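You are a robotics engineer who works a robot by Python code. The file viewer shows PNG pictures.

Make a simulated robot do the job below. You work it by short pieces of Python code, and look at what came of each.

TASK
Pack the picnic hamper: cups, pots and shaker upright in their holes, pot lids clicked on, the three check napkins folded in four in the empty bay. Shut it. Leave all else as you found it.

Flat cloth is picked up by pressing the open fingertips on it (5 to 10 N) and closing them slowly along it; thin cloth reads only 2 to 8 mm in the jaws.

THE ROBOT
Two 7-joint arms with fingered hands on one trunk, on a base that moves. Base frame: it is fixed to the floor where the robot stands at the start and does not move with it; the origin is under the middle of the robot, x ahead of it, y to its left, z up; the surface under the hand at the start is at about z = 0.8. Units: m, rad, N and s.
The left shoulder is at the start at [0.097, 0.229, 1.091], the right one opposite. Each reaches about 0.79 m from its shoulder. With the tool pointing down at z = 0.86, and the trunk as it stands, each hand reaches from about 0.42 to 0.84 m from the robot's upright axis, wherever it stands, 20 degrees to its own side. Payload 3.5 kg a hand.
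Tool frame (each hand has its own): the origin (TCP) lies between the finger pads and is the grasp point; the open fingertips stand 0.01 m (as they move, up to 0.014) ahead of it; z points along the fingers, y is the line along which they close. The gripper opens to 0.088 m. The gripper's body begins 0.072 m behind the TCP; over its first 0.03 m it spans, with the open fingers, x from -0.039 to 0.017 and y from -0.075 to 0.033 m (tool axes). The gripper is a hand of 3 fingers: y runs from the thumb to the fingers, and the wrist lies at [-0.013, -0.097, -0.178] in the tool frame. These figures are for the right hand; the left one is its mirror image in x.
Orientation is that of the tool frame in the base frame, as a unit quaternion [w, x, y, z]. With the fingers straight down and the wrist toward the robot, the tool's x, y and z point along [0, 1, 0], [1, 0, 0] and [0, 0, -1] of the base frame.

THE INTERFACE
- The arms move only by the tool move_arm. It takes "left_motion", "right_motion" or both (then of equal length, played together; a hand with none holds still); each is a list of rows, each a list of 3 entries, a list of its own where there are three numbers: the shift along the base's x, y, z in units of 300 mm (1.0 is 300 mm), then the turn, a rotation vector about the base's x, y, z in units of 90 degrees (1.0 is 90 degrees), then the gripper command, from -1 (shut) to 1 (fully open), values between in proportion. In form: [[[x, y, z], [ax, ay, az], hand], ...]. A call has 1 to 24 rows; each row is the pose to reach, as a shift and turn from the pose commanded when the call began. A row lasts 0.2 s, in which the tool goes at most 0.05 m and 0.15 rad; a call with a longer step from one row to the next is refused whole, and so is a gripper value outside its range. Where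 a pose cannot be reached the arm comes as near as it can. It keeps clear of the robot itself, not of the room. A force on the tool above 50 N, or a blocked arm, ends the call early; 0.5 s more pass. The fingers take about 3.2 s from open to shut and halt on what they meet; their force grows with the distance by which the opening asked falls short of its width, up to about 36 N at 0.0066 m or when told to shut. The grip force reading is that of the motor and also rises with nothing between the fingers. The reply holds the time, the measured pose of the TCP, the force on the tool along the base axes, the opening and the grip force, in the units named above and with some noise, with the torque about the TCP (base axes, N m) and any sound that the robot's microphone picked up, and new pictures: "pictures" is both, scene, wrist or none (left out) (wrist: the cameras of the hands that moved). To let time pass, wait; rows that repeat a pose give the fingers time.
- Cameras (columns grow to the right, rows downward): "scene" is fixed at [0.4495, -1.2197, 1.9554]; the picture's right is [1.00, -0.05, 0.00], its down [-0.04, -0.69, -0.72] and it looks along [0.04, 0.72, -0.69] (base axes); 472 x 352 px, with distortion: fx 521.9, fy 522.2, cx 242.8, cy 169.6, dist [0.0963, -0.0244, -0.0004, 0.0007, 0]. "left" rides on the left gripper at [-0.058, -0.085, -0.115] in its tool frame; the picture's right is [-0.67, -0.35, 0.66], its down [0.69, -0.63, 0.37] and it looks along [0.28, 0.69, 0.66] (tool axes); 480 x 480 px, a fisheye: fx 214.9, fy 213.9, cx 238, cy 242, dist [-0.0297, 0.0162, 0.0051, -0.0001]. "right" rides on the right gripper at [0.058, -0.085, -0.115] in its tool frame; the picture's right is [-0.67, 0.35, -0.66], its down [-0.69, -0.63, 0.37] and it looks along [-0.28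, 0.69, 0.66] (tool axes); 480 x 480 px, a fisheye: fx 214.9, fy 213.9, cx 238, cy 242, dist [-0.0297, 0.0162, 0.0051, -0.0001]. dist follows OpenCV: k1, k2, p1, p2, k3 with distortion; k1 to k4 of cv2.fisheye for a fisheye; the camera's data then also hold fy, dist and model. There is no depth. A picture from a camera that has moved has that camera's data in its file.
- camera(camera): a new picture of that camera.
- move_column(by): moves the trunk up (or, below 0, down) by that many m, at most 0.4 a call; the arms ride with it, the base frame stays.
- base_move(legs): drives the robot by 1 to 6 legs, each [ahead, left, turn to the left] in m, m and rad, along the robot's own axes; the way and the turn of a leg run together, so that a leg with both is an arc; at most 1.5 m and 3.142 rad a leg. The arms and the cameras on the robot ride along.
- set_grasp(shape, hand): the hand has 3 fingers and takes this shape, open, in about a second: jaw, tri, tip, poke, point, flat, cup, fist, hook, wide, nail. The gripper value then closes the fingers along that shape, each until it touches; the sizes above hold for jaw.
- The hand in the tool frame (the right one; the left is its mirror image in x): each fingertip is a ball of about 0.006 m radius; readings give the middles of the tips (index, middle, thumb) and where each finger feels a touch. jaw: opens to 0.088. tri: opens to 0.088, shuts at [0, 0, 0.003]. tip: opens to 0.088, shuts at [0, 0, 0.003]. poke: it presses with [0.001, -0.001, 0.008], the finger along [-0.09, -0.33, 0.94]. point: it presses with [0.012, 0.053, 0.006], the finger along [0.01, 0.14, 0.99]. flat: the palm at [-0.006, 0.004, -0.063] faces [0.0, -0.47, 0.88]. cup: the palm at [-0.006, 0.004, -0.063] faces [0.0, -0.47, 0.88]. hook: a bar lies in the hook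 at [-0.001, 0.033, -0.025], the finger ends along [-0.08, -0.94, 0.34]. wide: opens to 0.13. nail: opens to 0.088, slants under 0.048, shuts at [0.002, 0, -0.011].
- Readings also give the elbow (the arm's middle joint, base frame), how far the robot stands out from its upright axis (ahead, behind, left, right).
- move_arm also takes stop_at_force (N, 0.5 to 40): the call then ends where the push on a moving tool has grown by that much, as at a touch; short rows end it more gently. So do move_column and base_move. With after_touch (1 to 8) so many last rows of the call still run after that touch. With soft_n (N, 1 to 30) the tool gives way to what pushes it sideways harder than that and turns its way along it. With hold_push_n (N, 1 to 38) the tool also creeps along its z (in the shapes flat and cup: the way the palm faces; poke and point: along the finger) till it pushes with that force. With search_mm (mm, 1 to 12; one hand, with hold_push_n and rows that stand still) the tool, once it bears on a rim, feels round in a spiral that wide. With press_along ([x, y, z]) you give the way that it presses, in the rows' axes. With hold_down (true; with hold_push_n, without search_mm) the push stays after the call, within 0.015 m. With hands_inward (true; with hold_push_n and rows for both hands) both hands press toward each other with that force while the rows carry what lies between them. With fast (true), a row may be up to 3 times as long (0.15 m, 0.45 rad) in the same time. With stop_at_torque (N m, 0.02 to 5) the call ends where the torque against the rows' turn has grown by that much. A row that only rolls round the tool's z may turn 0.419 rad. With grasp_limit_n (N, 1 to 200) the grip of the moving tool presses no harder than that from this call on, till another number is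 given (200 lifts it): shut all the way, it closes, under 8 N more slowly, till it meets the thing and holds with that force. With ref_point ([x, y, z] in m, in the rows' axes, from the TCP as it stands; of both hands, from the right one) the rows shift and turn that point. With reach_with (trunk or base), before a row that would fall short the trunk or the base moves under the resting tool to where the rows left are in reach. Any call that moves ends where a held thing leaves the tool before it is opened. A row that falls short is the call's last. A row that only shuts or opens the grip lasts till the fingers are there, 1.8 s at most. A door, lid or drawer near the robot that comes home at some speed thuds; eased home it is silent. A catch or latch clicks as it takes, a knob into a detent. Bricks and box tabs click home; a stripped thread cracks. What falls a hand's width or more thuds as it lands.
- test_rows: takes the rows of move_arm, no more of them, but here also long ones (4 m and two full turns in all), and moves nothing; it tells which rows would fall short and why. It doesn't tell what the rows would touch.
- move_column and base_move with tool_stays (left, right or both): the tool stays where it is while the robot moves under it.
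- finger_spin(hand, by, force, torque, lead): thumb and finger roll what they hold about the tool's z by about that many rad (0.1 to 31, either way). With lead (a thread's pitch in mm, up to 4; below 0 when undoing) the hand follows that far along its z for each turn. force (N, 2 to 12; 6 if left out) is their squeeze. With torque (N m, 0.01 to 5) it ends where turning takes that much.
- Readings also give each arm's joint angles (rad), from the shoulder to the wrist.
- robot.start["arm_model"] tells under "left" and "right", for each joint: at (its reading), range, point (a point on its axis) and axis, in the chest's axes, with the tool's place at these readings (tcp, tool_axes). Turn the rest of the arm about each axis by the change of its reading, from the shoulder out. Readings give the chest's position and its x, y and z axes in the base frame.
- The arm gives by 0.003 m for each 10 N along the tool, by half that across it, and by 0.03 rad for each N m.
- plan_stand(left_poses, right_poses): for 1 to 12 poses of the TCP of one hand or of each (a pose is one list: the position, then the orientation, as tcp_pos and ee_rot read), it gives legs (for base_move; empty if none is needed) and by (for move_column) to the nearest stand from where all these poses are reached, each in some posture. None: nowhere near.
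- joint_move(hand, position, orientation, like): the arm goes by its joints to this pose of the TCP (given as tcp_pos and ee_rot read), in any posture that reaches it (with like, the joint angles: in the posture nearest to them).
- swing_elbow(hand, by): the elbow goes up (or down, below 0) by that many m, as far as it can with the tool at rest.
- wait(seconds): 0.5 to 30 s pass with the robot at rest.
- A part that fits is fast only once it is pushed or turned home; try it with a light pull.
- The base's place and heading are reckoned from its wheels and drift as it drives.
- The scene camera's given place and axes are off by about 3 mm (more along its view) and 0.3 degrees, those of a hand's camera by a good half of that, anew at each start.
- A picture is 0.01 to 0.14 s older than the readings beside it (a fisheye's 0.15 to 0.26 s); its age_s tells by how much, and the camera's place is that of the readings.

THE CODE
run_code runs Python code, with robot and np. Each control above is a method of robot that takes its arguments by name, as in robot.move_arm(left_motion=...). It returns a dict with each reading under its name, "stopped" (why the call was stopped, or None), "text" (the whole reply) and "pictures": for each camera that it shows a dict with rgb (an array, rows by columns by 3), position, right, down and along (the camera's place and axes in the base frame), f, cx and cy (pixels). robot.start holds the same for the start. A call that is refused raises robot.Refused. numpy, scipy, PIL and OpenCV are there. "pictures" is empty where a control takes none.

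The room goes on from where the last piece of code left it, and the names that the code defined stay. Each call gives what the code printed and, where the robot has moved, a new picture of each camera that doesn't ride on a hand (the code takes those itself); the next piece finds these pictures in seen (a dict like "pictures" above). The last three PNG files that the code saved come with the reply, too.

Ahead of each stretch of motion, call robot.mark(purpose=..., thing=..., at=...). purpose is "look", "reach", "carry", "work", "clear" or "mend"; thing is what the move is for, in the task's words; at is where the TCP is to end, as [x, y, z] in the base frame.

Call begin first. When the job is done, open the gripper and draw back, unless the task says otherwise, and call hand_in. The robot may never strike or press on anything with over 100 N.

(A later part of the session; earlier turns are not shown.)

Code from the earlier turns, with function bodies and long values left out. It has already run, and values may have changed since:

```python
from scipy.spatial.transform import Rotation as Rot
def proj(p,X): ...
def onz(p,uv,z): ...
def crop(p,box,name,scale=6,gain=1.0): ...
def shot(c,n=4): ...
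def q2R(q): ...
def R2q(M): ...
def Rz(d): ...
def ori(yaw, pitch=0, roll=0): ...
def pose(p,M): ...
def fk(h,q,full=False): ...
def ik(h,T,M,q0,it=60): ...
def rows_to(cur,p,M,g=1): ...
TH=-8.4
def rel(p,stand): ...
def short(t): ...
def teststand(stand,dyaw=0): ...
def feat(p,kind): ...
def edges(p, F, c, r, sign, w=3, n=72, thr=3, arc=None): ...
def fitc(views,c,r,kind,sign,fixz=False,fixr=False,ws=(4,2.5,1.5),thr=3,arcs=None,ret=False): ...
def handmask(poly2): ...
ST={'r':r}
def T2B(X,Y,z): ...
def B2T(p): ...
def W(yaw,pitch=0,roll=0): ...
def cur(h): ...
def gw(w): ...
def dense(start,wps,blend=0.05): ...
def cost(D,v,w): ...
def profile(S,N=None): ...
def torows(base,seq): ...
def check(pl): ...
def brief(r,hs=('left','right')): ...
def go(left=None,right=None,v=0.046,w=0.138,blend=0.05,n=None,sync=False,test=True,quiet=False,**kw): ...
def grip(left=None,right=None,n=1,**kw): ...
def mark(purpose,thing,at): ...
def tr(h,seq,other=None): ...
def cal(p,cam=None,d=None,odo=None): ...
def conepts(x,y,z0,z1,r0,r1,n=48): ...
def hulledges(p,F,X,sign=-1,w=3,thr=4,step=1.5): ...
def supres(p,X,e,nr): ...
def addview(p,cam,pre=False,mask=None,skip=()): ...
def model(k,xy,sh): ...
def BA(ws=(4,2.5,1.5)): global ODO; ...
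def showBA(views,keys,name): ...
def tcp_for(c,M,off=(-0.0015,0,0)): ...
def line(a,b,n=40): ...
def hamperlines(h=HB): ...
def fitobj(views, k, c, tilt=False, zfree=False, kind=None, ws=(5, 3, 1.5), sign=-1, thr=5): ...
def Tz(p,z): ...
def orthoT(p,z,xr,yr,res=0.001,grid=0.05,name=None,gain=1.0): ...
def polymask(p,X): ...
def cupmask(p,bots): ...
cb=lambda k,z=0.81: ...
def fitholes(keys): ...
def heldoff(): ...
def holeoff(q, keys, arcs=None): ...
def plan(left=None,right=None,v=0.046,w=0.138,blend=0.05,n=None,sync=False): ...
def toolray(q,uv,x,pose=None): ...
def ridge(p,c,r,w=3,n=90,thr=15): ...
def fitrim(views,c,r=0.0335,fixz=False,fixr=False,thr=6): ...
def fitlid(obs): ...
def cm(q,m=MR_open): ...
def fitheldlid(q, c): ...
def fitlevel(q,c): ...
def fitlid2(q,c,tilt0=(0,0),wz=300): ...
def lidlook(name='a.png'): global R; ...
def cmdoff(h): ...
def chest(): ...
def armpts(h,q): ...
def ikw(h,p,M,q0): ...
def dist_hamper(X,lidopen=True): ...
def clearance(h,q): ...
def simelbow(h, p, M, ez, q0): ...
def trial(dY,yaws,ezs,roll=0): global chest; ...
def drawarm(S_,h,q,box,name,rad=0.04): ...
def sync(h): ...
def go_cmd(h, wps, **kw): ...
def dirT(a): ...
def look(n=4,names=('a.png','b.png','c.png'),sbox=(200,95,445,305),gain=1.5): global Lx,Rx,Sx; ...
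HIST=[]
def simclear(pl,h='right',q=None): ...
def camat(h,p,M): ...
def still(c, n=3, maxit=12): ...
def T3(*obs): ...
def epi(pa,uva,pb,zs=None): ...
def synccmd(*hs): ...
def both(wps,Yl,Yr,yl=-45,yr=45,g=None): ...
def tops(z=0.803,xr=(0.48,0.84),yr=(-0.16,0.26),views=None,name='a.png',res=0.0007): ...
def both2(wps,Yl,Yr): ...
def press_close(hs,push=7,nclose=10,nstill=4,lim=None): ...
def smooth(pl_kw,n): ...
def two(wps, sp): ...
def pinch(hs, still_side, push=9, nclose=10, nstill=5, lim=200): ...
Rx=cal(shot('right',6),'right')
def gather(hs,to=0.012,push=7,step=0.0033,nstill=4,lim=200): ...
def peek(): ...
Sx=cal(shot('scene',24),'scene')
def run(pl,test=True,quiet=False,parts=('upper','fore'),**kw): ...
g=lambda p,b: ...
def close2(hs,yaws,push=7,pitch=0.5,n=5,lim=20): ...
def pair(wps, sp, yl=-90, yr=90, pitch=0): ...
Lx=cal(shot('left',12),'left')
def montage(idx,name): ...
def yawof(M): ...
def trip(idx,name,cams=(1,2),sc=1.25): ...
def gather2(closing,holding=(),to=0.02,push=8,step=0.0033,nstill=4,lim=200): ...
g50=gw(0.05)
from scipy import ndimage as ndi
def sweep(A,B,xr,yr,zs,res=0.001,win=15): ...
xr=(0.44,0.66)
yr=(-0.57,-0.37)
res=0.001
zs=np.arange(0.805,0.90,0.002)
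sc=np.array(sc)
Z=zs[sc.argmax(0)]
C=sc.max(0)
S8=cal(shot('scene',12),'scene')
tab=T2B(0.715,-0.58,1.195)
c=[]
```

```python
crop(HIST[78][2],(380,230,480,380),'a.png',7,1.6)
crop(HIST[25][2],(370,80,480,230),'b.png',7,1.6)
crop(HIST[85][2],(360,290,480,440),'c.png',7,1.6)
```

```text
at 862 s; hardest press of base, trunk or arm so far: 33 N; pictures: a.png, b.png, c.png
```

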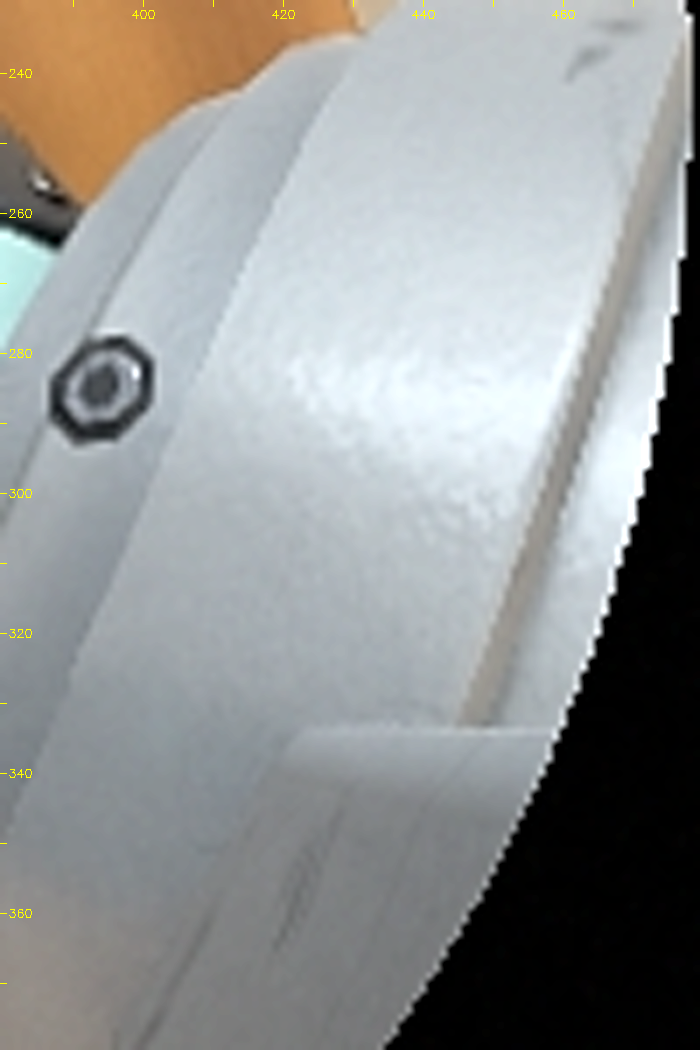

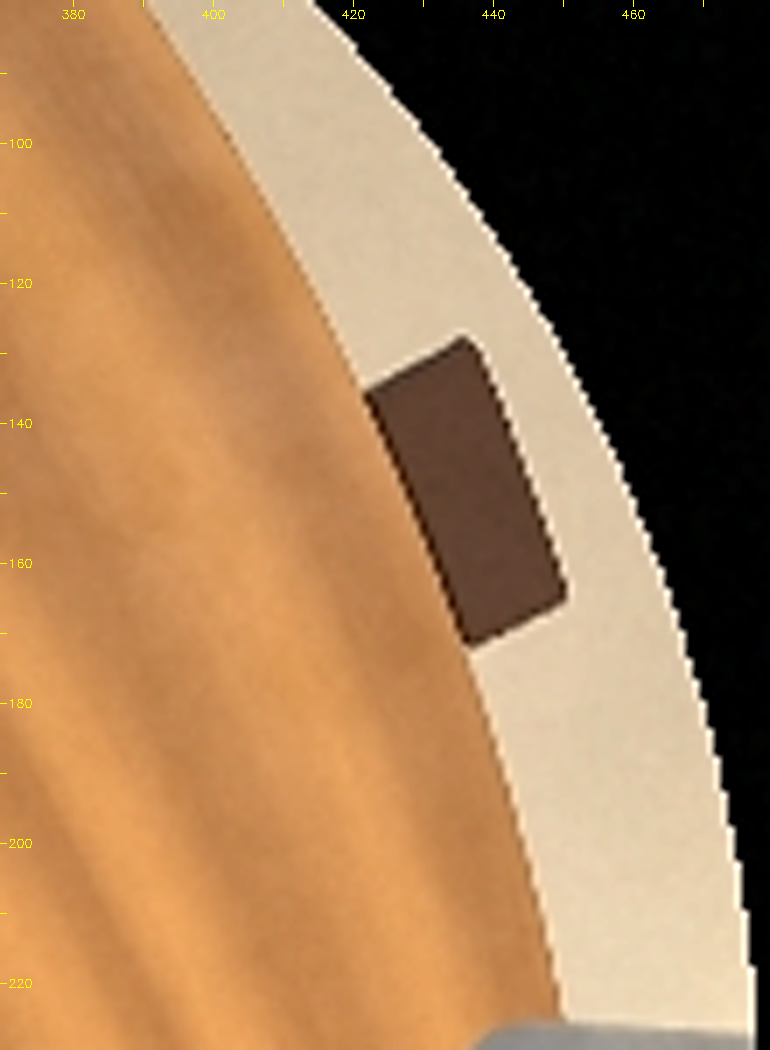

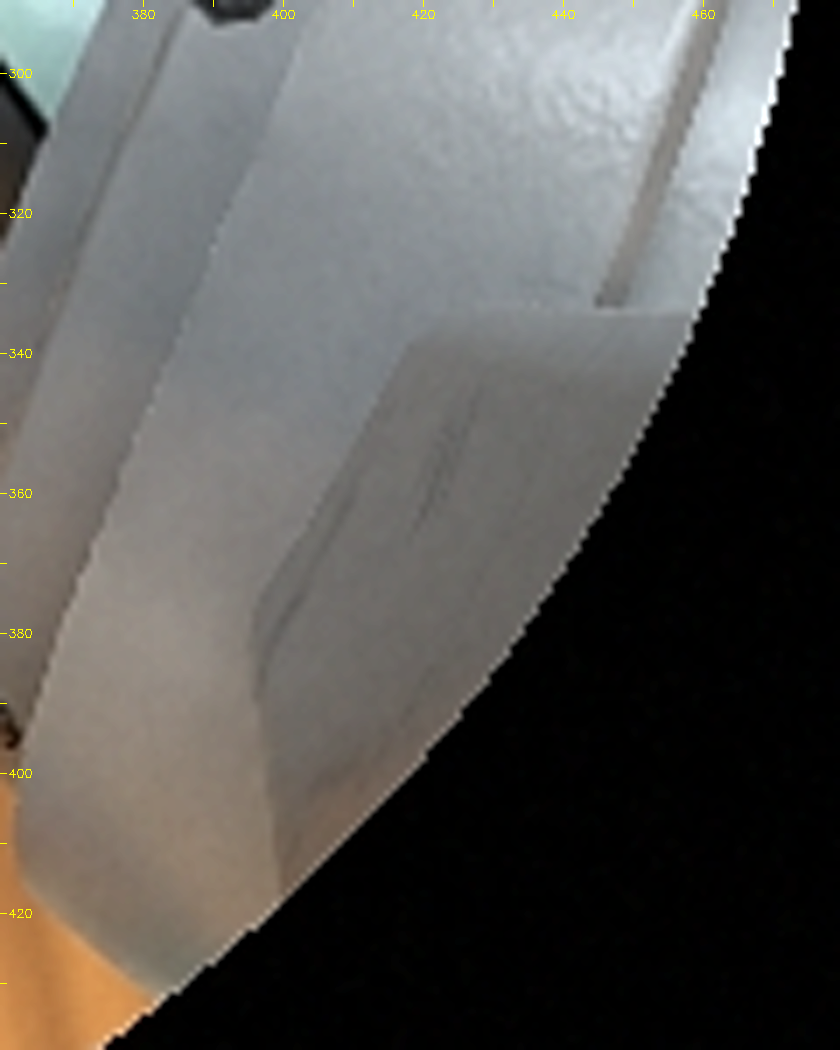

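```python
R25=HIST[25][2]
for nm,a,b in [('base+Y',(319.5,254.5),(421.5,135.5)),('tip+Y',(323.2,246.3),(437,127.5)),('tip-Y',(324.3,273),(451,165)),('base-Y',(319.7,282.5),(436.5,172.3))]:
    print(nm,T3((S8,a),(R25,b)))
print(robot.start['arm_model']['left'])
```

```text
base+Y (array([ 0.7071, -0.5543,  1.1889]), [0.0007, 0.0007])
tip+Y (array([ 0.7113, -0.5551,  1.2154]), [0.0001, 0.0001])
tip-Y (array([ 0.711 , -0.6137,  1.2167]), [0.0013, 0.0013])
base-Y (array([ 0.706 , -0.614 ,  1.1895]), [0.0007, 0.0007])
{'at': [2.87735, 0.78976, -1.53292, 1.43187, 2.68641, -2.06054, 1.9422], 'range': [[-1.15192, 2.96706], [-0.40143, 2.56563], [-2.56563, 2.56563], [0.03491, 2.51327], [-2.86234, 2.86234], [-2.86234, 2.86234], [-3.00197, 3.00197]], 'point': [[0.0372, 0.1747, 0.0004], [0.0423, 0.2306, 0.0377], [0.0629, 0.2486, 0.1238], [0.1135, 0.2623, 0.33], [0.1303, 0.1857, 0.3853], [0.1529, 0.0025, 0.4464], [0.1959, 0.0024, 0.4121]], 'axis': [[0.0004, -0.9558, -0.294], [-0.9659, -0.0764, 0.2473], [-0.2282, -0.1991, -0.953], [0.9698, 0.0394, -0.2405], [-0.1162, 0.9422, -0.3144], [-0.894, 0.3139, -0.3198], [-0.7816, 0.0028, 0.6238]], 'slides': [False, False, False, False, False, False, False], 'tcp': [0.291, -0.0108, 0.2984], 'tool_axes': [[0.0008, 1.0, -0.0036], [0.9686, 0.0001, 0.2488], [0.2488, -0.0037, -0.9686]]}
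at 862 s; hardest press of base, trunk or arm so far: 33 N; pictures: none, as the robot has not moved
```

```python
HX,HZ,TY=0.672,0.92,-0.577
def arc(th,r,pitch,yaw=0,off=0.0):
    t=np.radians(th)
    # off>0: toward the lid's outer side
    X=HX-r*np.cos(t)+off*np.sin(t); z=HZ+r*np.sin(t)+off*np.cos(t)
    return T2B(X,TY,z),W(yaw,pitch)
def pose(pM):
    q=Rot.from_matrix(pM[1]).as_quat(); return [*map(float,pM[0]),float(q[3]),*map(float,q[:3])]
print(Rz(-TH)@W(0,30))
for yaw,p0,p1 in [(0,20,45),(0,30,45),(20,25,45),(35,25,45),(0,30,40)]:
    P=[arc(100,0.325,p0,yaw),arc(100,0.275,p0,yaw),arc(70,0.275,(2*p0+p1)/3,yaw),arc(35,0.275,(p0+2*p1)/3,yaw),arc(0,0.275,p1,yaw),arc(0,0.315,p1,yaw)]
    try:
        t=robot.plan_stand(right_poses=[pose(x) for x in P]); print(yaw,p0,p1,t['text'])
    except robot.Refused as e: print('ref',e)
```

```text
[[-5.60180931e-18  8.66025404e-01  5.00000000e-01]
 [ 1.00000000e+00 -1.14202445e-17  1.09280069e-17]
 [ 0.00000000e+00  5.00000000e-01 -8.66025404e-01]]
0 20 45 legs: []
by: 0.3
0 30 45 legs: []
by: 0.3
20 25 45 legs: []
by: 0.3
35 25 45 legs: []
by: 0.3
0 30 40 legs: []
by: 0.3
at 862 s; hardest press of base, trunk or arm so far: 33 N; pictures: scene
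```

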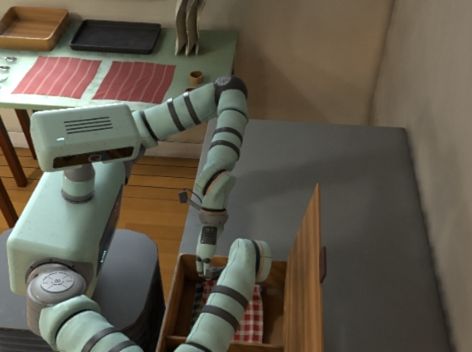

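```python
yaw,p0,p1=0,25,45
P=[arc(100,0.33,p0,yaw),arc(100,0.275,p0,yaw),arc(70,0.275,(2*p0+p1)/3,yaw),arc(35,0.275,(p0+2*p1)/3,yaw),arc(0,0.275,p1,yaw),arc(0,0.32,p1,yaw)]
for dx in (0,0.05,0.1,0.15,0.2,0.25):
    d=T2B(dx,0,0)
    t=robot.plan_stand(right_poses=[pose((p+d,M)) for p,M in P]); print(dx,t['text'].replace('\n',' '))
S_=HIST[-8][0]; print(HIST[-8][3]['time'])
for z in (0.5,0.6,0.7,0.8): print(z,[B2T(onz(S_,uv,z)).round(2)[:2] for uv in [(37,178),(55,130),(190,190),(165,207),(55,200)]])
print(HIST[-8][3]['robot x, y, heading'])
```

```text
0 legs: [] by: 0.3
0.05 legs: [] by: 0.3
0.1 legs: [[0.075, 0.0, 0.0]] by: 0.3
0.15 legs: [[0.0, 0.0, 0.524]] by: 0.3
0.2 legs: [[0.0, 0.0, 0.524]] by: 0.2
0.25 legs: [[0.0, -0.075, 0.0], [0.0, 0.0, 1.047]] by: 0.2
844.2
0.5 [array([-0.31,  0.25]), array([-0.34,  0.54]), array([0.29, 0.23]), array([0.21, 0.14]), array([-0.2 ,  0.14])]
0.6 [array([-0.25,  0.16]), array([-0.28,  0.43]), array([0.31, 0.14]), array([0.24, 0.05]), array([-0.15,  0.05])]
0.7 [array([-0.19,  0.06]), array([-0.21,  0.31]), array([0.34, 0.05]), array([ 0.27, -0.04]), array([-0.09, -0.03])]
0.8 [array([-0.12, -0.03]), array([-0.15,  0.2 ]), array([ 0.36, -0.05]), array([ 0.3 , -0.12]), array([-0.03, -0.12])]
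[0.1233, 0.044, -0.134]
at 862 s; hardest press of base, trunk or arm so far: 33 N; pictures: scene
```

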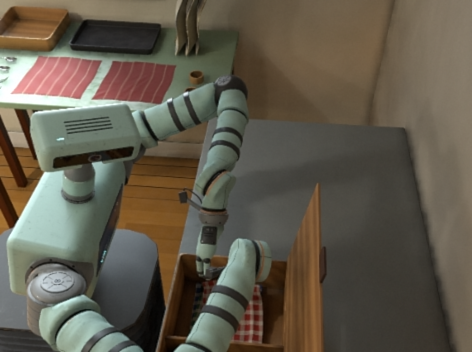

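```python
mark('work','red check napkin',T2B(0.587,-0.422,0.862))
gc=gw(0.005)
R=[(0.583,-0.448,0.935),(0.586,-0.453,0.90),(0.587,-0.451,0.876),(0.587,-0.442,0.868),(0.587,-0.431,0.864),(0.587,-0.422,0.861),(0.587,-0.421,0.859)]
L=[(0.486,-0.425,0.98,-88),(0.49,-0.395,0.99,-83),(0.497,-0.36,0.995,-77),(0.505,-0.325,0.995,-71),(0.513,-0.295,0.995,-66),(0.52,-0.27,0.995,-62),(0.523,-0.26,0.995,-60)]
pl=dict(right=[(T2B(*p),W(90),g) for p,g in zip(R,[gw(0.014)]+[gc]*6)],left=[(T2B(*p[:3]),W(p[3]),gw(0.022)) for p in L])
r=run(pl,parts=('upper',),stop_at_force=None) if False else run(pl,parts=('upper',))
mark('clear','red check napkin',T2B(0.58,-0.445,0.975))
pl=dict(right=[(T2B(0.587,-0.421,0.872),W(90),gc),(T2B(0.586,-0.424,0.905),W(90),gw(0.01)),(T2B(0.583,-0.434,0.945),W(88),gw(0.018)),(T2B(0.58,-0.445,0.975),W(84),gw(0.026))])
r=run(pl,parts=('upper',))
look(4,names=(None,None,None))
crop(Rx,(20,150,280,410),'a.png',4,1.7); crop(Lx,(100,60,400,360),'b.png',3,1.7); crop(Sx,(170,240,300,352),'c.png',8,1.6)
```

```text
t=864.7 stopped=None
 right p=[ 0.5195 -0.5026  0.8591] T=[ 0.5873 -0.4213  0.8591] F=[ 0.6 -0.3  0.2] w=0.0038 gf=0.1 elbowT=[ 0.48 -0.78  1.05] q=[ 1.5   0.98 -1.19  1.92  2.02 -1.09 -0.1 ]
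 left p=[ 0.4792 -0.3337  0.9945] T=[ 0.5228 -0.2601  0.9945] F=[ 0.5 -0.4  0.5] w=0.0220 gf=0.0 elbowT=[0.36 0.09 1.19] q=[ 2.07  1.52 -1.47  2.35  2.1  -0.99  0.5 ]
  left joints allow a turn about the tool's z of: [1.047, -2.443]
  right joints allow a turn about the tool's z of: [2.094, -1.396]
  hardest press of base, trunk or arm so far: 33 N
  stops so far: 1
t=866.3 stopped=None
 right p=[ 0.5081 -0.5254  0.9757] T=[ 0.5794 -0.4455  0.9757] F=[-0.2 -0.7  0.1] w=0.0248 gf=0.1 elbowT=[ 0.46 -0.8   1.12] q=[ 1.71  1.15 -1.11  1.99  2.26 -1.23  0.09]
  right joints allow a turn about the tool's z of: [2.793, -0.873]
  hardest press of base, trunk or arm so far: 33 N
  stops so far: 1
at 866 s; hardest press of base, trunk or arm so far: 33 N; pictures: scene, a.png, b.png, c.png
```

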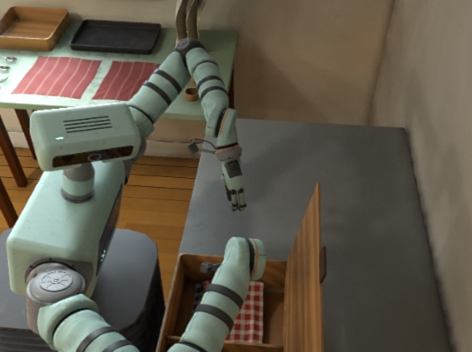

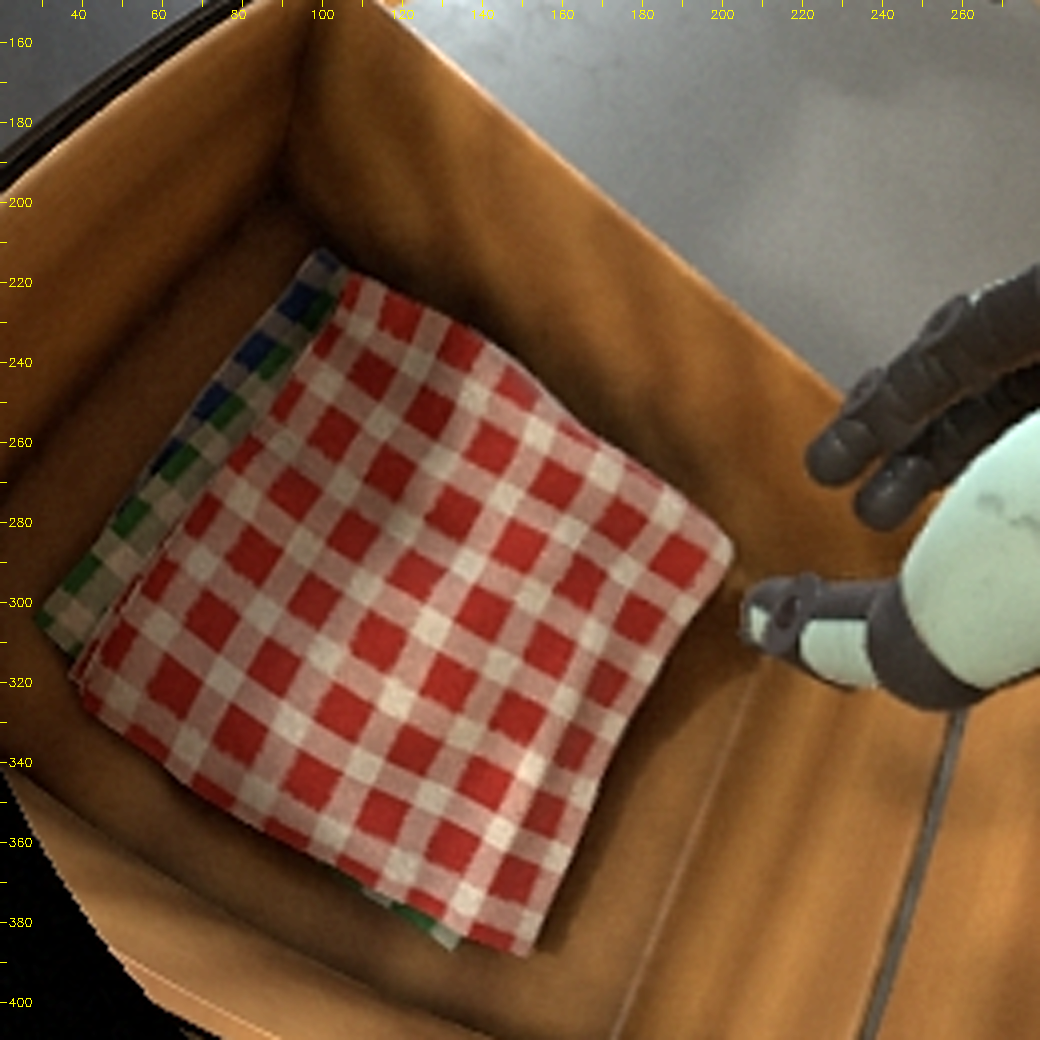

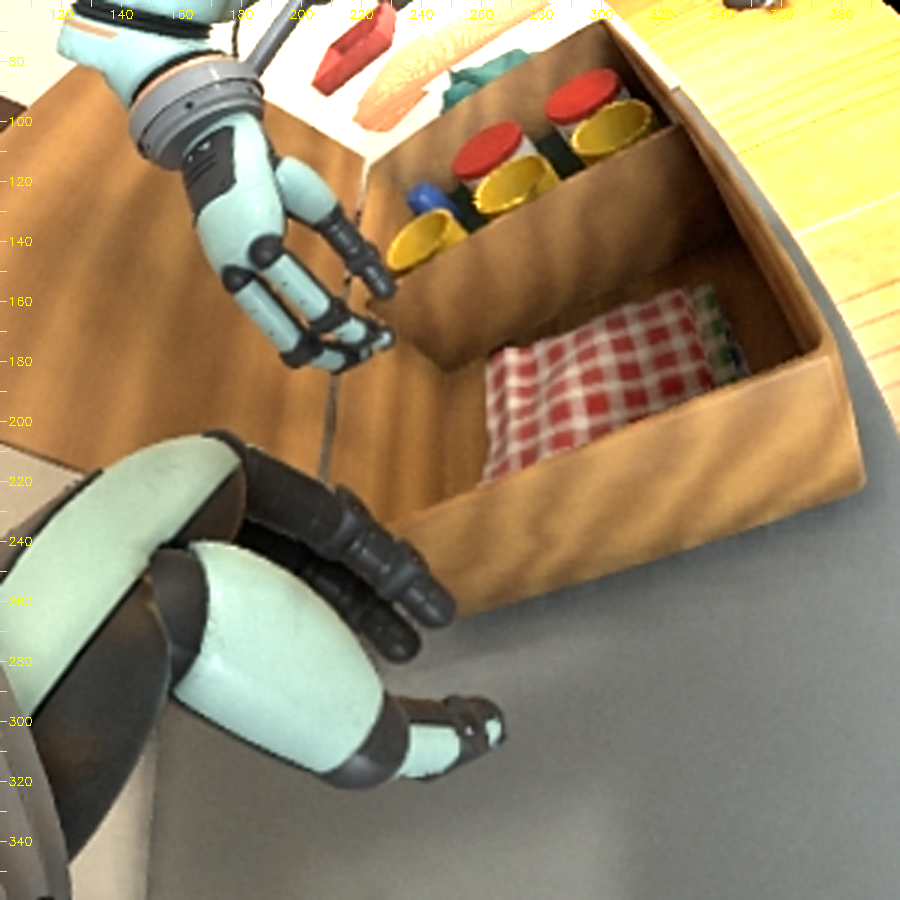

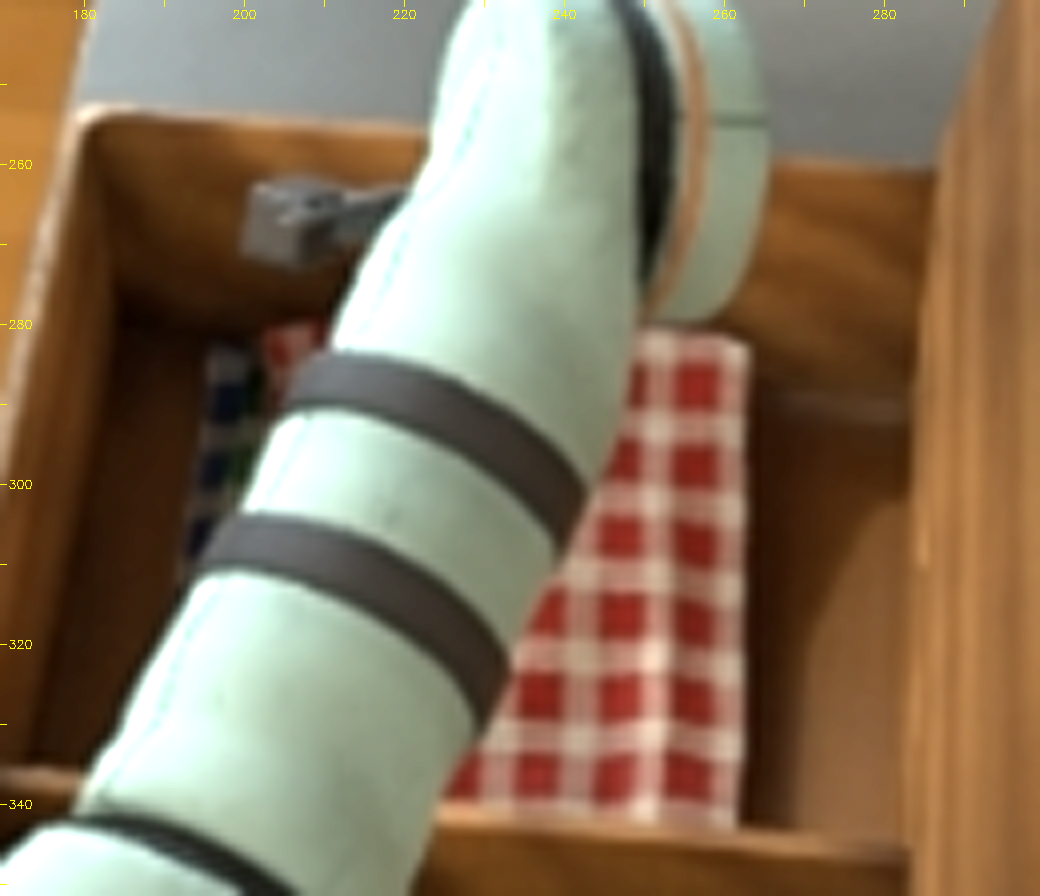

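```python
print('corner',T3((Rx,(202.5,286)),(Sx,(263,283))))
mark('reach','hamper lid',T2B(0.58,-0.445,1.275))
r=robot.move_column(by=0.3); ST['r']=r; brief(r); print(r['text'])
```

```text
corner (array([ 0.6045, -0.408 ,  0.8755]), [0.0039, 0.0039])
t=870.6 stopped=None
 left p=[ 0.4803 -0.3338  1.2932] T=[ 0.5239 -0.2601  1.2932] F=[-0.6 -0.7  1.2] w=0.0220 gf=0.1 elbowT=[0.33 0.07 1.46] q=[ 1.49  1.26 -1.18  2.06  2.08 -1.14  0.4 ]
 right p=[ 0.5098 -0.5247  1.2736] T=[ 0.581  -0.4446  1.2736] F=[-0.3  0.3 -0.5] w=0.0252 gf=0.1 elbowT=[ 0.41 -0.77  1.4 ] q=[ 1.37  0.88 -1.    1.63  2.26 -1.41 -0.05]
  hardest press of base, trunk or arm so far: 33 N
  stops so far: 1
time: 870.6
left_tcp_pos: [0.4803, -0.3338, 1.2932]
left_ee_rot: [-0.003, 0.982, 0.188, -0.004]
left_wrist_force: [-0.6, -0.7, 1.2]
left_torque: [0.27, -0.04, 0.09]
left_width: 0.022
left_grip_force: 0.1
left_shape: jaw
left_fingertips: [[-0.0051, 0.0166, 0.0026], [0.0095, 0.0167, 0.0035], [0.0002, -0.0171, 0.0025]]
left_joint angles: [1.489, 1.264, -1.175, 2.061, 2.084, -1.143, 0.398]
left_elbow: [0.341, 0.024, 1.455]
right_tcp_pos: [0.5098, -0.5247, 1.2736]
right_ee_rot: [-0.003, 0.124, 0.992, -0.001]
right_wrist_force: [-0.3, 0.3, -0.5]
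right_torque: [-0.08, -0.06, 0.06]
right_width: 0.0252
right_grip_force: 0.1
right_shape: jaw
right_fingertips: [[0.0051, 0.019, 0.0026], [-0.008, 0.0191, 0.0029], [0.0001, -0.0205, 0.0027]]
right_joint angles: [1.37, 0.88, -1.005, 1.632, 2.264, -1.408, -0.054]
right_elbow: [0.297, -0.821, 1.395]
trunk travel left (down, up): [-0.448, 0.006]
robot x, y, heading: [0.0615, -0.403, -0.131]
stands out: [0.52, 0.25, 0.52, 0.46]
chest position: [0.0323, -0.3966, 1.3725]
chest axes: [[0.9911, -0.1334, -0.003], [0.1334, 0.9911, -0.0003], [0.003, -0.0001, 1.0]]
hardest press of base, trunk or arm so far: 33 N
stops so far: 1
at 871 s; hardest press of base, trunk or arm so far: 33 N; pictures: scene
```

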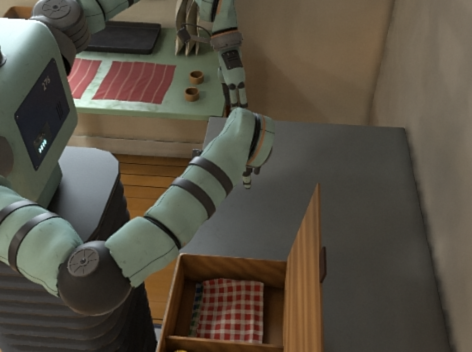

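```python
look(4,names=('a.png',None,None),sbox=(120,160,340,352))
crop(Rx,(0,0,480,480),'b.png',2,1.4); crop(Lx,(0,0,480,480),'c.png',2,1.4)
for yaw,p0,p1 in [(0,25,45),(20,25,45),(35,25,45)]:
    P=[arc(92,0.345,p0,yaw),arc(100,0.33,p0,yaw),arc(100,0.275,p0,yaw)]+[arc(th,0.275,p1+(p0-p1)*th/100,yaw) for th in (85,70,55,40,25,10,0)]+[arc(0,0.32,p1,yaw)]
    t=robot.test_rows(right_motion=torows(cur('right'),[(p,M,gw(0.03)) for p,M in P]))
    print(yaw,t['text'])
```

```text
0 every row is in reach
right fingertips at the last pose, as now bent (base frame): [[0.279, -0.62, 0.933], [0.277, -0.634, 0.933], [0.251, -0.621, 0.905]]
20 every row is in reach
right fingertips at the last pose, as now bent (base frame): [[0.277, -0.614, 0.933], [0.28, -0.628, 0.933], [0.251, -0.625, 0.905]]
35 every row is in reach
right fingertips at the last pose, as now bent (base frame): [[0.275, -0.611, 0.933], [0.281, -0.624, 0.933], [0.252, -0.628, 0.905]]
at 871 s; hardest press of base, trunk or arm so far: 33 N; pictures: scene, a.png, b.png, c.png
```

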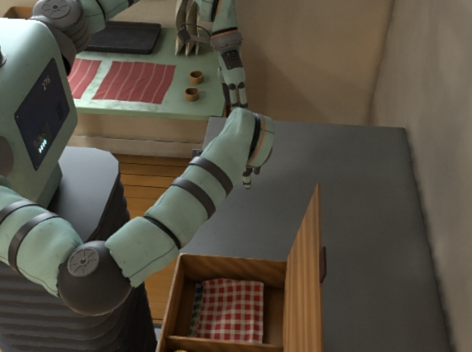

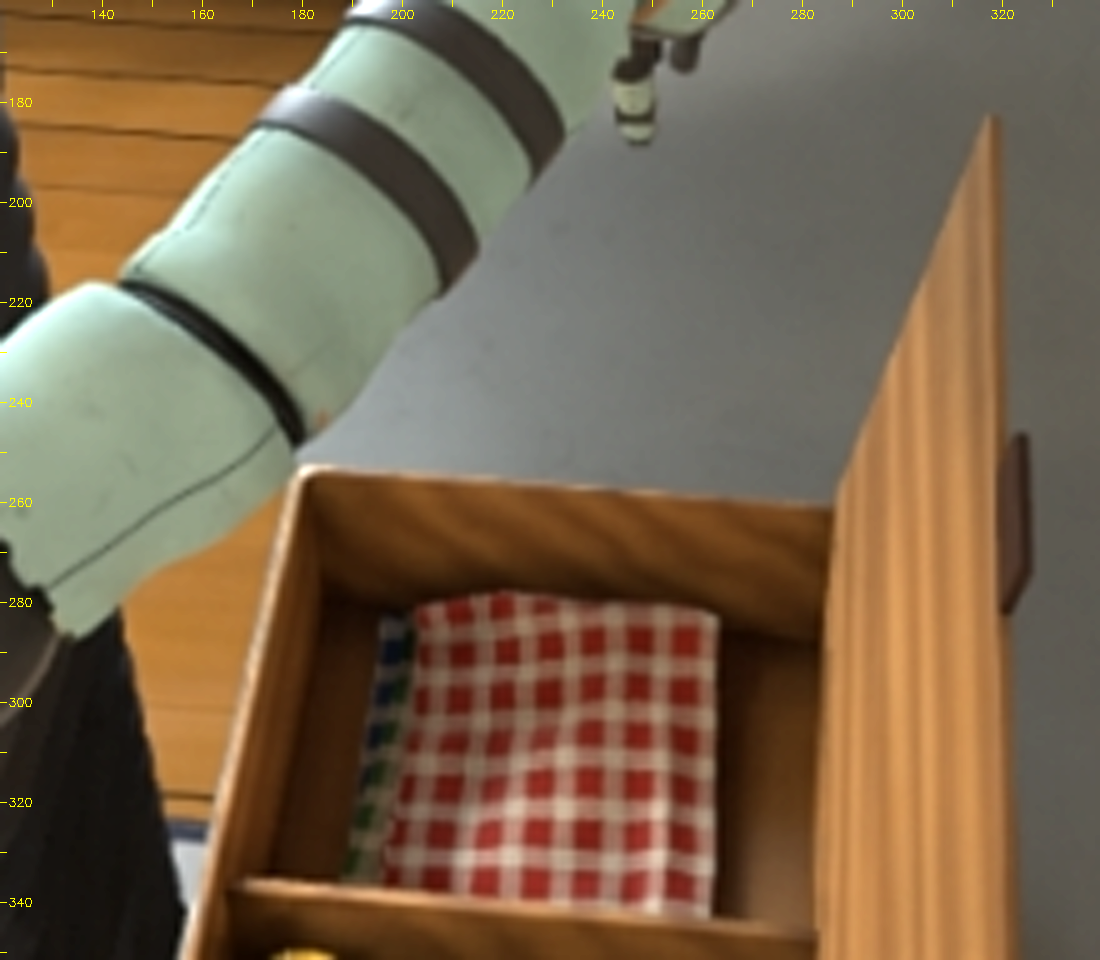

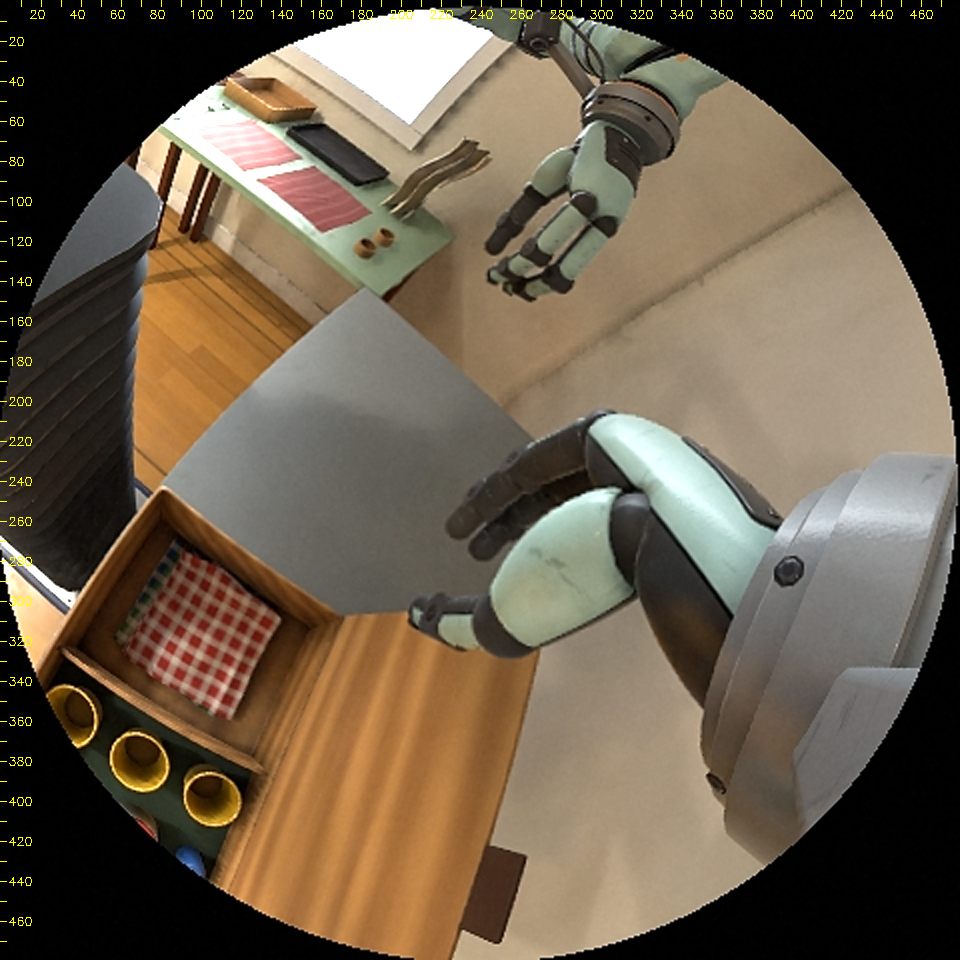

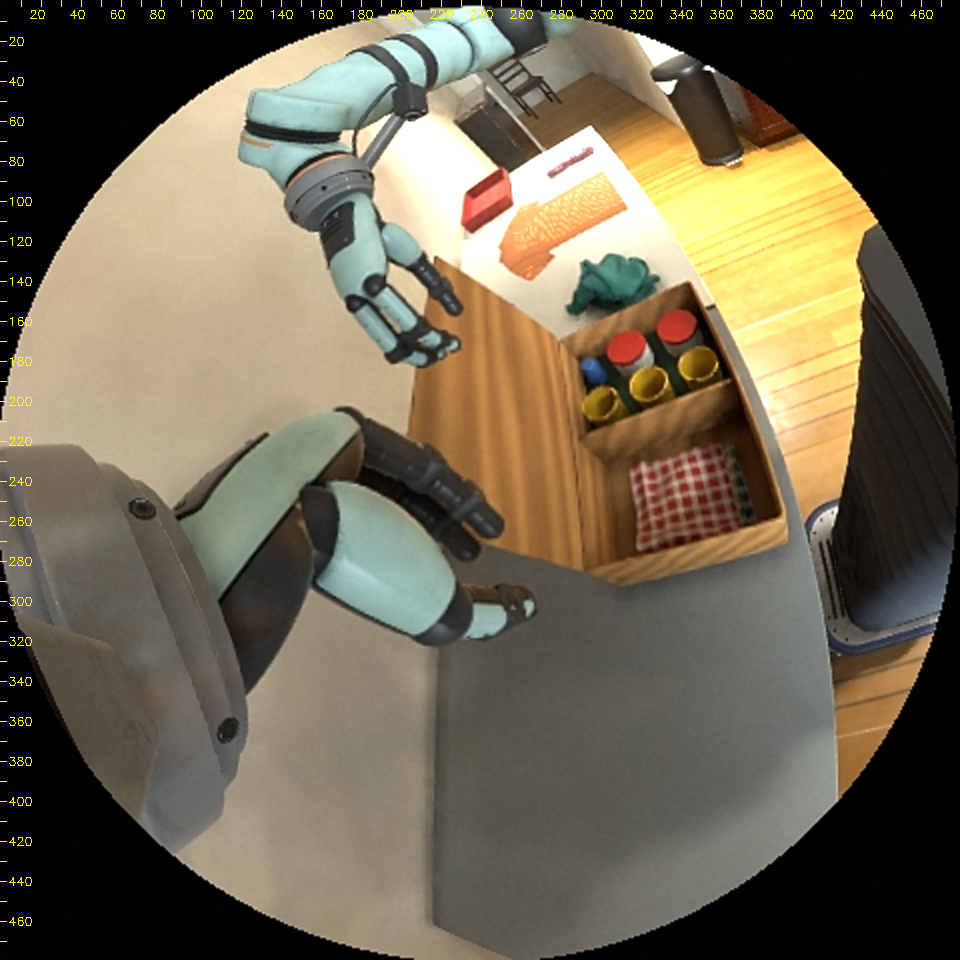

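```python
for z in (1.05,1.1,1.15): print(z,[B2T(onz(Sx,uv,z)).round(3)[:2] for uv in [(120,170),(112,155),(100,222)]])
print('tab on known heights',[B2T(onz(Rx,uv,z)).round(3) for uv,z in [((245,422),1.189),((263,428),1.216),((250,471),1.216),((231,465),1.189)]])
print('rim corners',[B2T(onz(Rx,uv,0.918)).round(3) for uv in [(82,243),(168,307)]],[B2T(onz(Lx,uv,0.918)).round(3) for uv in [(393,271),(346,141),(281,170)]])
crop(Rx,(215,405,285,480),'a.png',12,1.4)
tops(0.92,(0.36,0.72),(-0.82,-0.32),name='b.png',res=0.0006)
```

```text
1.05 [array([ 0.232, -0.229]), array([ 0.198, -0.176]), array([ 0.23 , -0.398])]
1.1 [array([ 0.253, -0.279]), array([ 0.221, -0.229]), array([ 0.252, -0.439])]
1.15 [array([ 0.275, -0.329]), array([ 0.244, -0.282]), array([ 0.274, -0.479])]
tab on known heights [array([ 0.721, -0.546,  1.189]), array([ 0.725, -0.547,  1.216]), array([ 0.726, -0.604,  1.216]), array([ 0.722, -0.607,  1.189])]
rim corners [array([ 0.409, -0.368,  0.918]), array([ 0.657, -0.366,  0.918])] [array([ 0.409, -0.342,  0.918]), array([ 0.407, -0.783,  0.918]), array([ 0.664, -0.783,  0.918])]
at 871 s; hardest press of base, trunk or arm so far: 33 N; pictures: a.png, b.png
```

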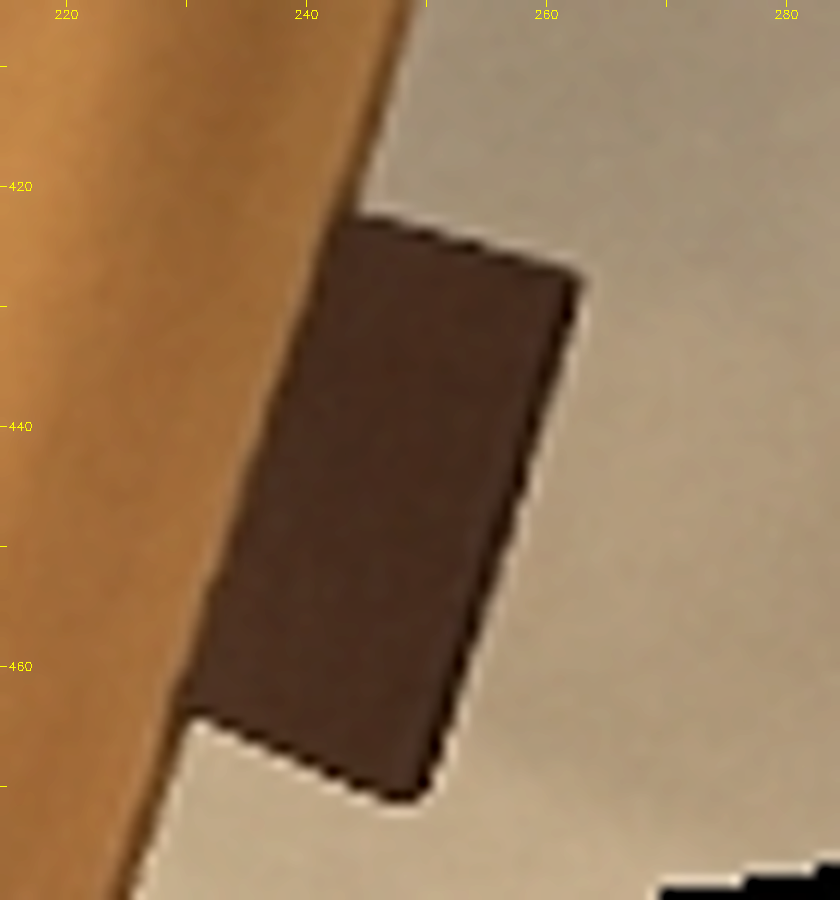

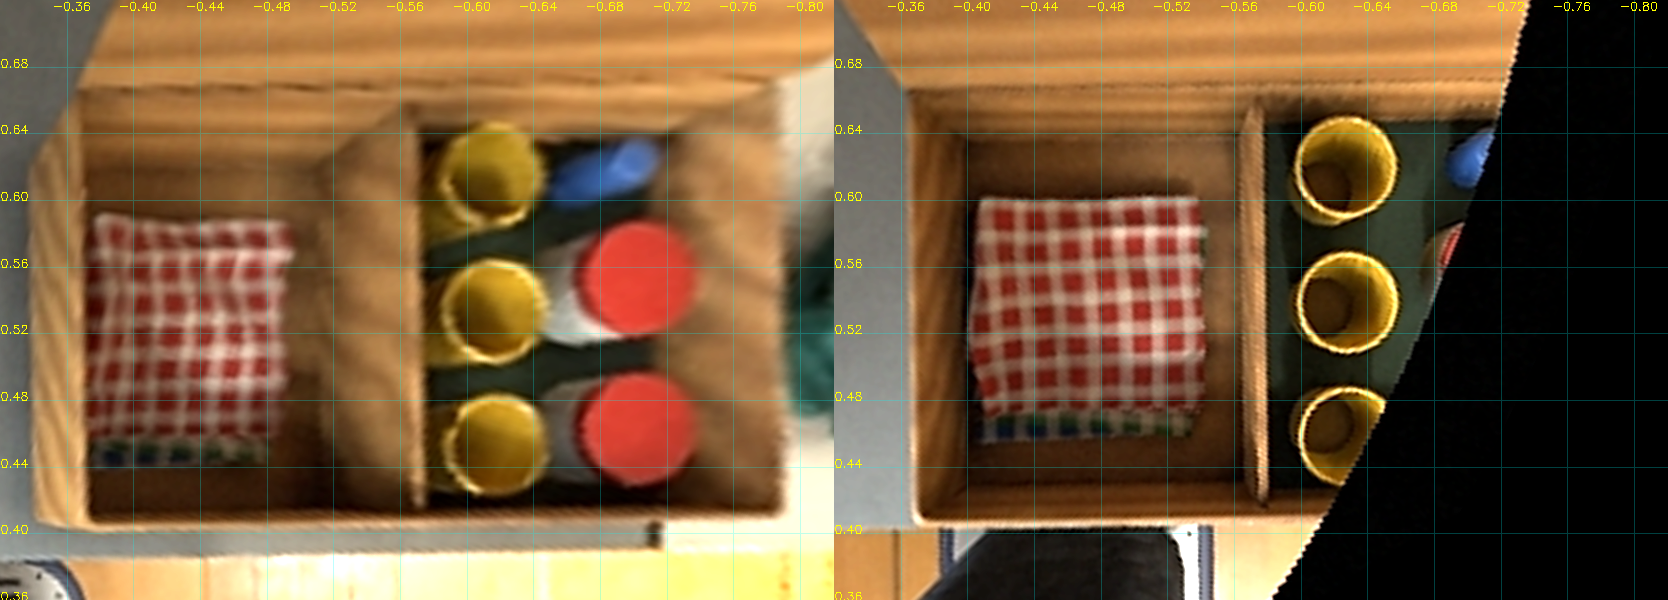

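```python
TY=-0.576
mark('reach','hamper lid',arc(100.7,0.279,18,25)[0])
pl=smooth(dict(right=[(T2B(0.64,-0.51,1.28),W(56,8),gw(0.04)),(T2B(0.71,-0.566,1.268),W(31,16),g50),(*arc(100.7,0.32,18,25),g50),(*arc(100.7,0.279,18,25),g50)]),11)
r=run(pl)
look(4,names=(None,None,None))
crop(Rx,(120,180,340,400),'a.png',4,1.5); crop(Sx,(270,170,370,310),'b.png',7,1.5); crop(Lx,(120,60,300,240),'c.png',5,1.3)
```

```text
t=874.3 stopped=None
 right p=[ 0.6313 -0.6762  1.195 ] T=[ 0.7233 -0.5767  1.195 ] F=[-0.6 -0.2 -1.7] w=0.0500 gf=0.0 elbowT=[ 0.37 -0.83  1.34] q=[ 1.07  1.04 -1.02  1.61  1.19 -0.8   0.76]
  right joints allow a turn about the tool's z of: [1.745, -0.175]
  hardest press of base, trunk or arm so far: 33 N
  stops so far: 1
at 874 s; hardest press of base, trunk or arm so far: 33 N; pictures: scene, a.png, b.png, c.png
```

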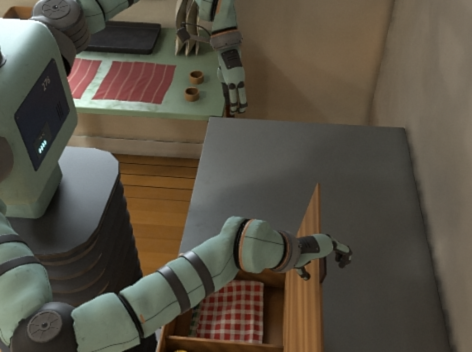

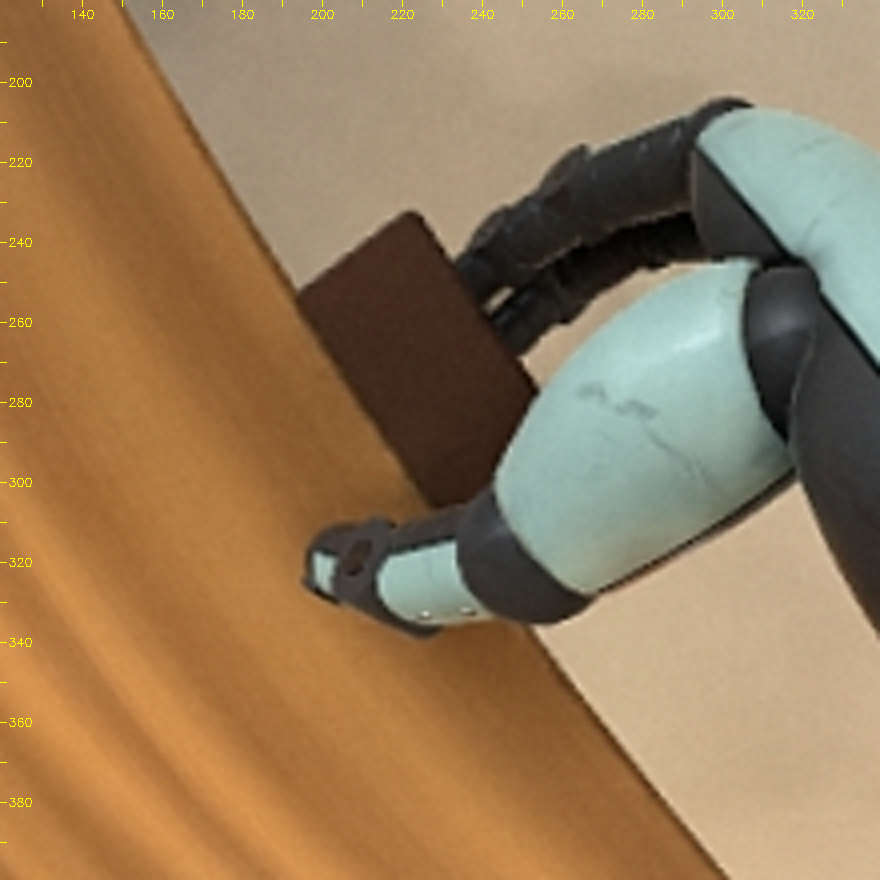

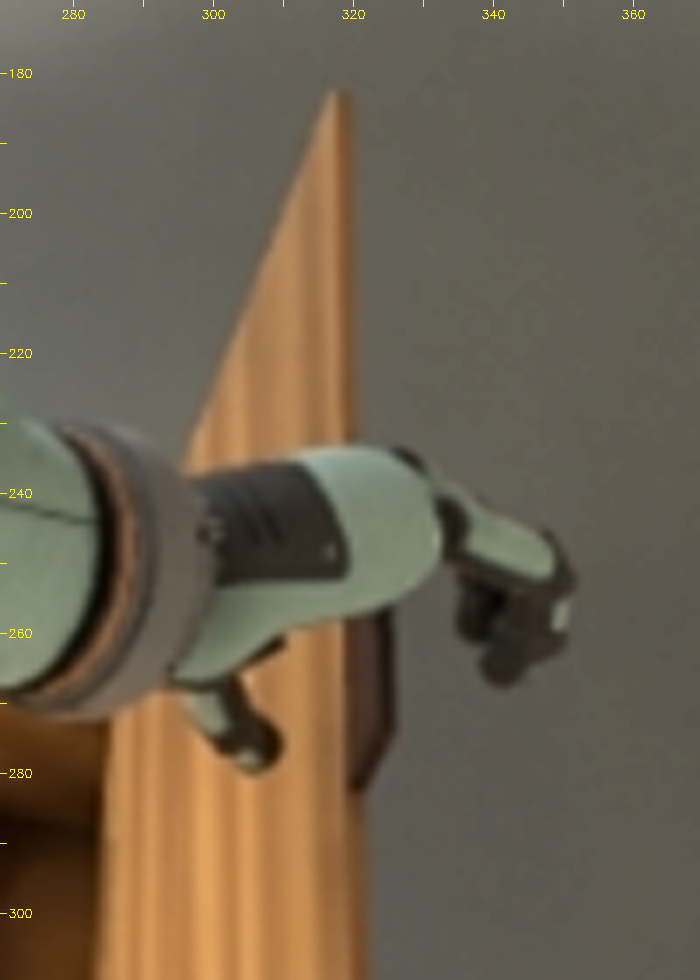

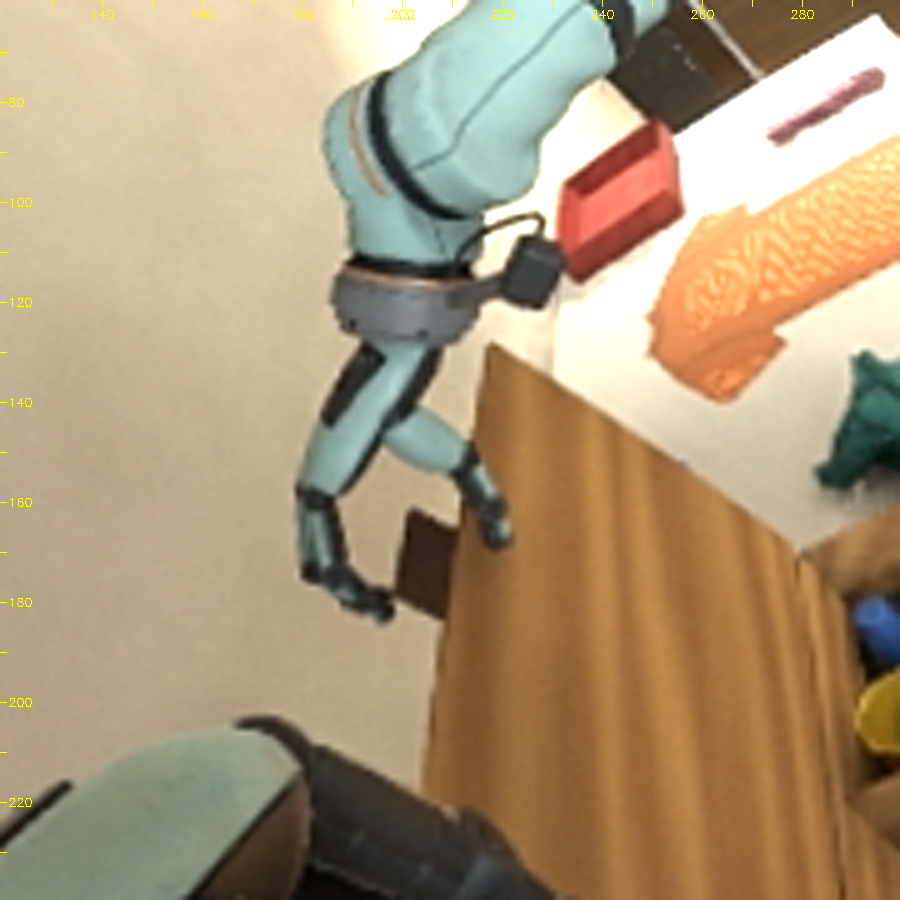

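```python
def arow(th,w=None,r=None):
    f=(100.7-th)/100.7
    rr=0.277 if r is None else r
    if w is None: w=0.026 if th>=40 else 0.026+(40-th)/40*0.014
    return (*arc(th,rr,18+30*f,25+17*f),gw(w))
mark('work','hamper lid',arow(91)[0])
pl=dict(right=[arow(100.5,0.04,0.279),arow(99.5,0.031,0.279),arow(97.5,0.026,0.278),arow(94.5),arow(91)])
r=run(pl,parts=('upper',),stop_at_force=10)
print(r.get('right_touch'))
look(2,names=(None,None,None))
crop(Rx,(120,180,340,400),'a.png',4,1.5); crop(Sx,(250,170,350,310),'b.png',7,1.5)
```

```text
t=876.7 stopped=None
 right p=[ 0.5847 -0.6689  1.1979] T=[ 0.6761 -0.5763  1.1979] F=[-1.5  0.7 -1.2] w=0.0241 gf=0.1 elbowT=[ 0.34 -0.86  1.34] q=[ 0.95  1.15 -0.95  1.85  1.05 -0.79  0.89]
  right joints allow a turn about the tool's z of: [1.745, -0.175]
  hardest press of base, trunk or arm so far: 33 N
  stops so far: 1
None
at 877 s; hardest press of base, trunk or arm so far: 33 N; pictures: scene, a.png, b.png
```

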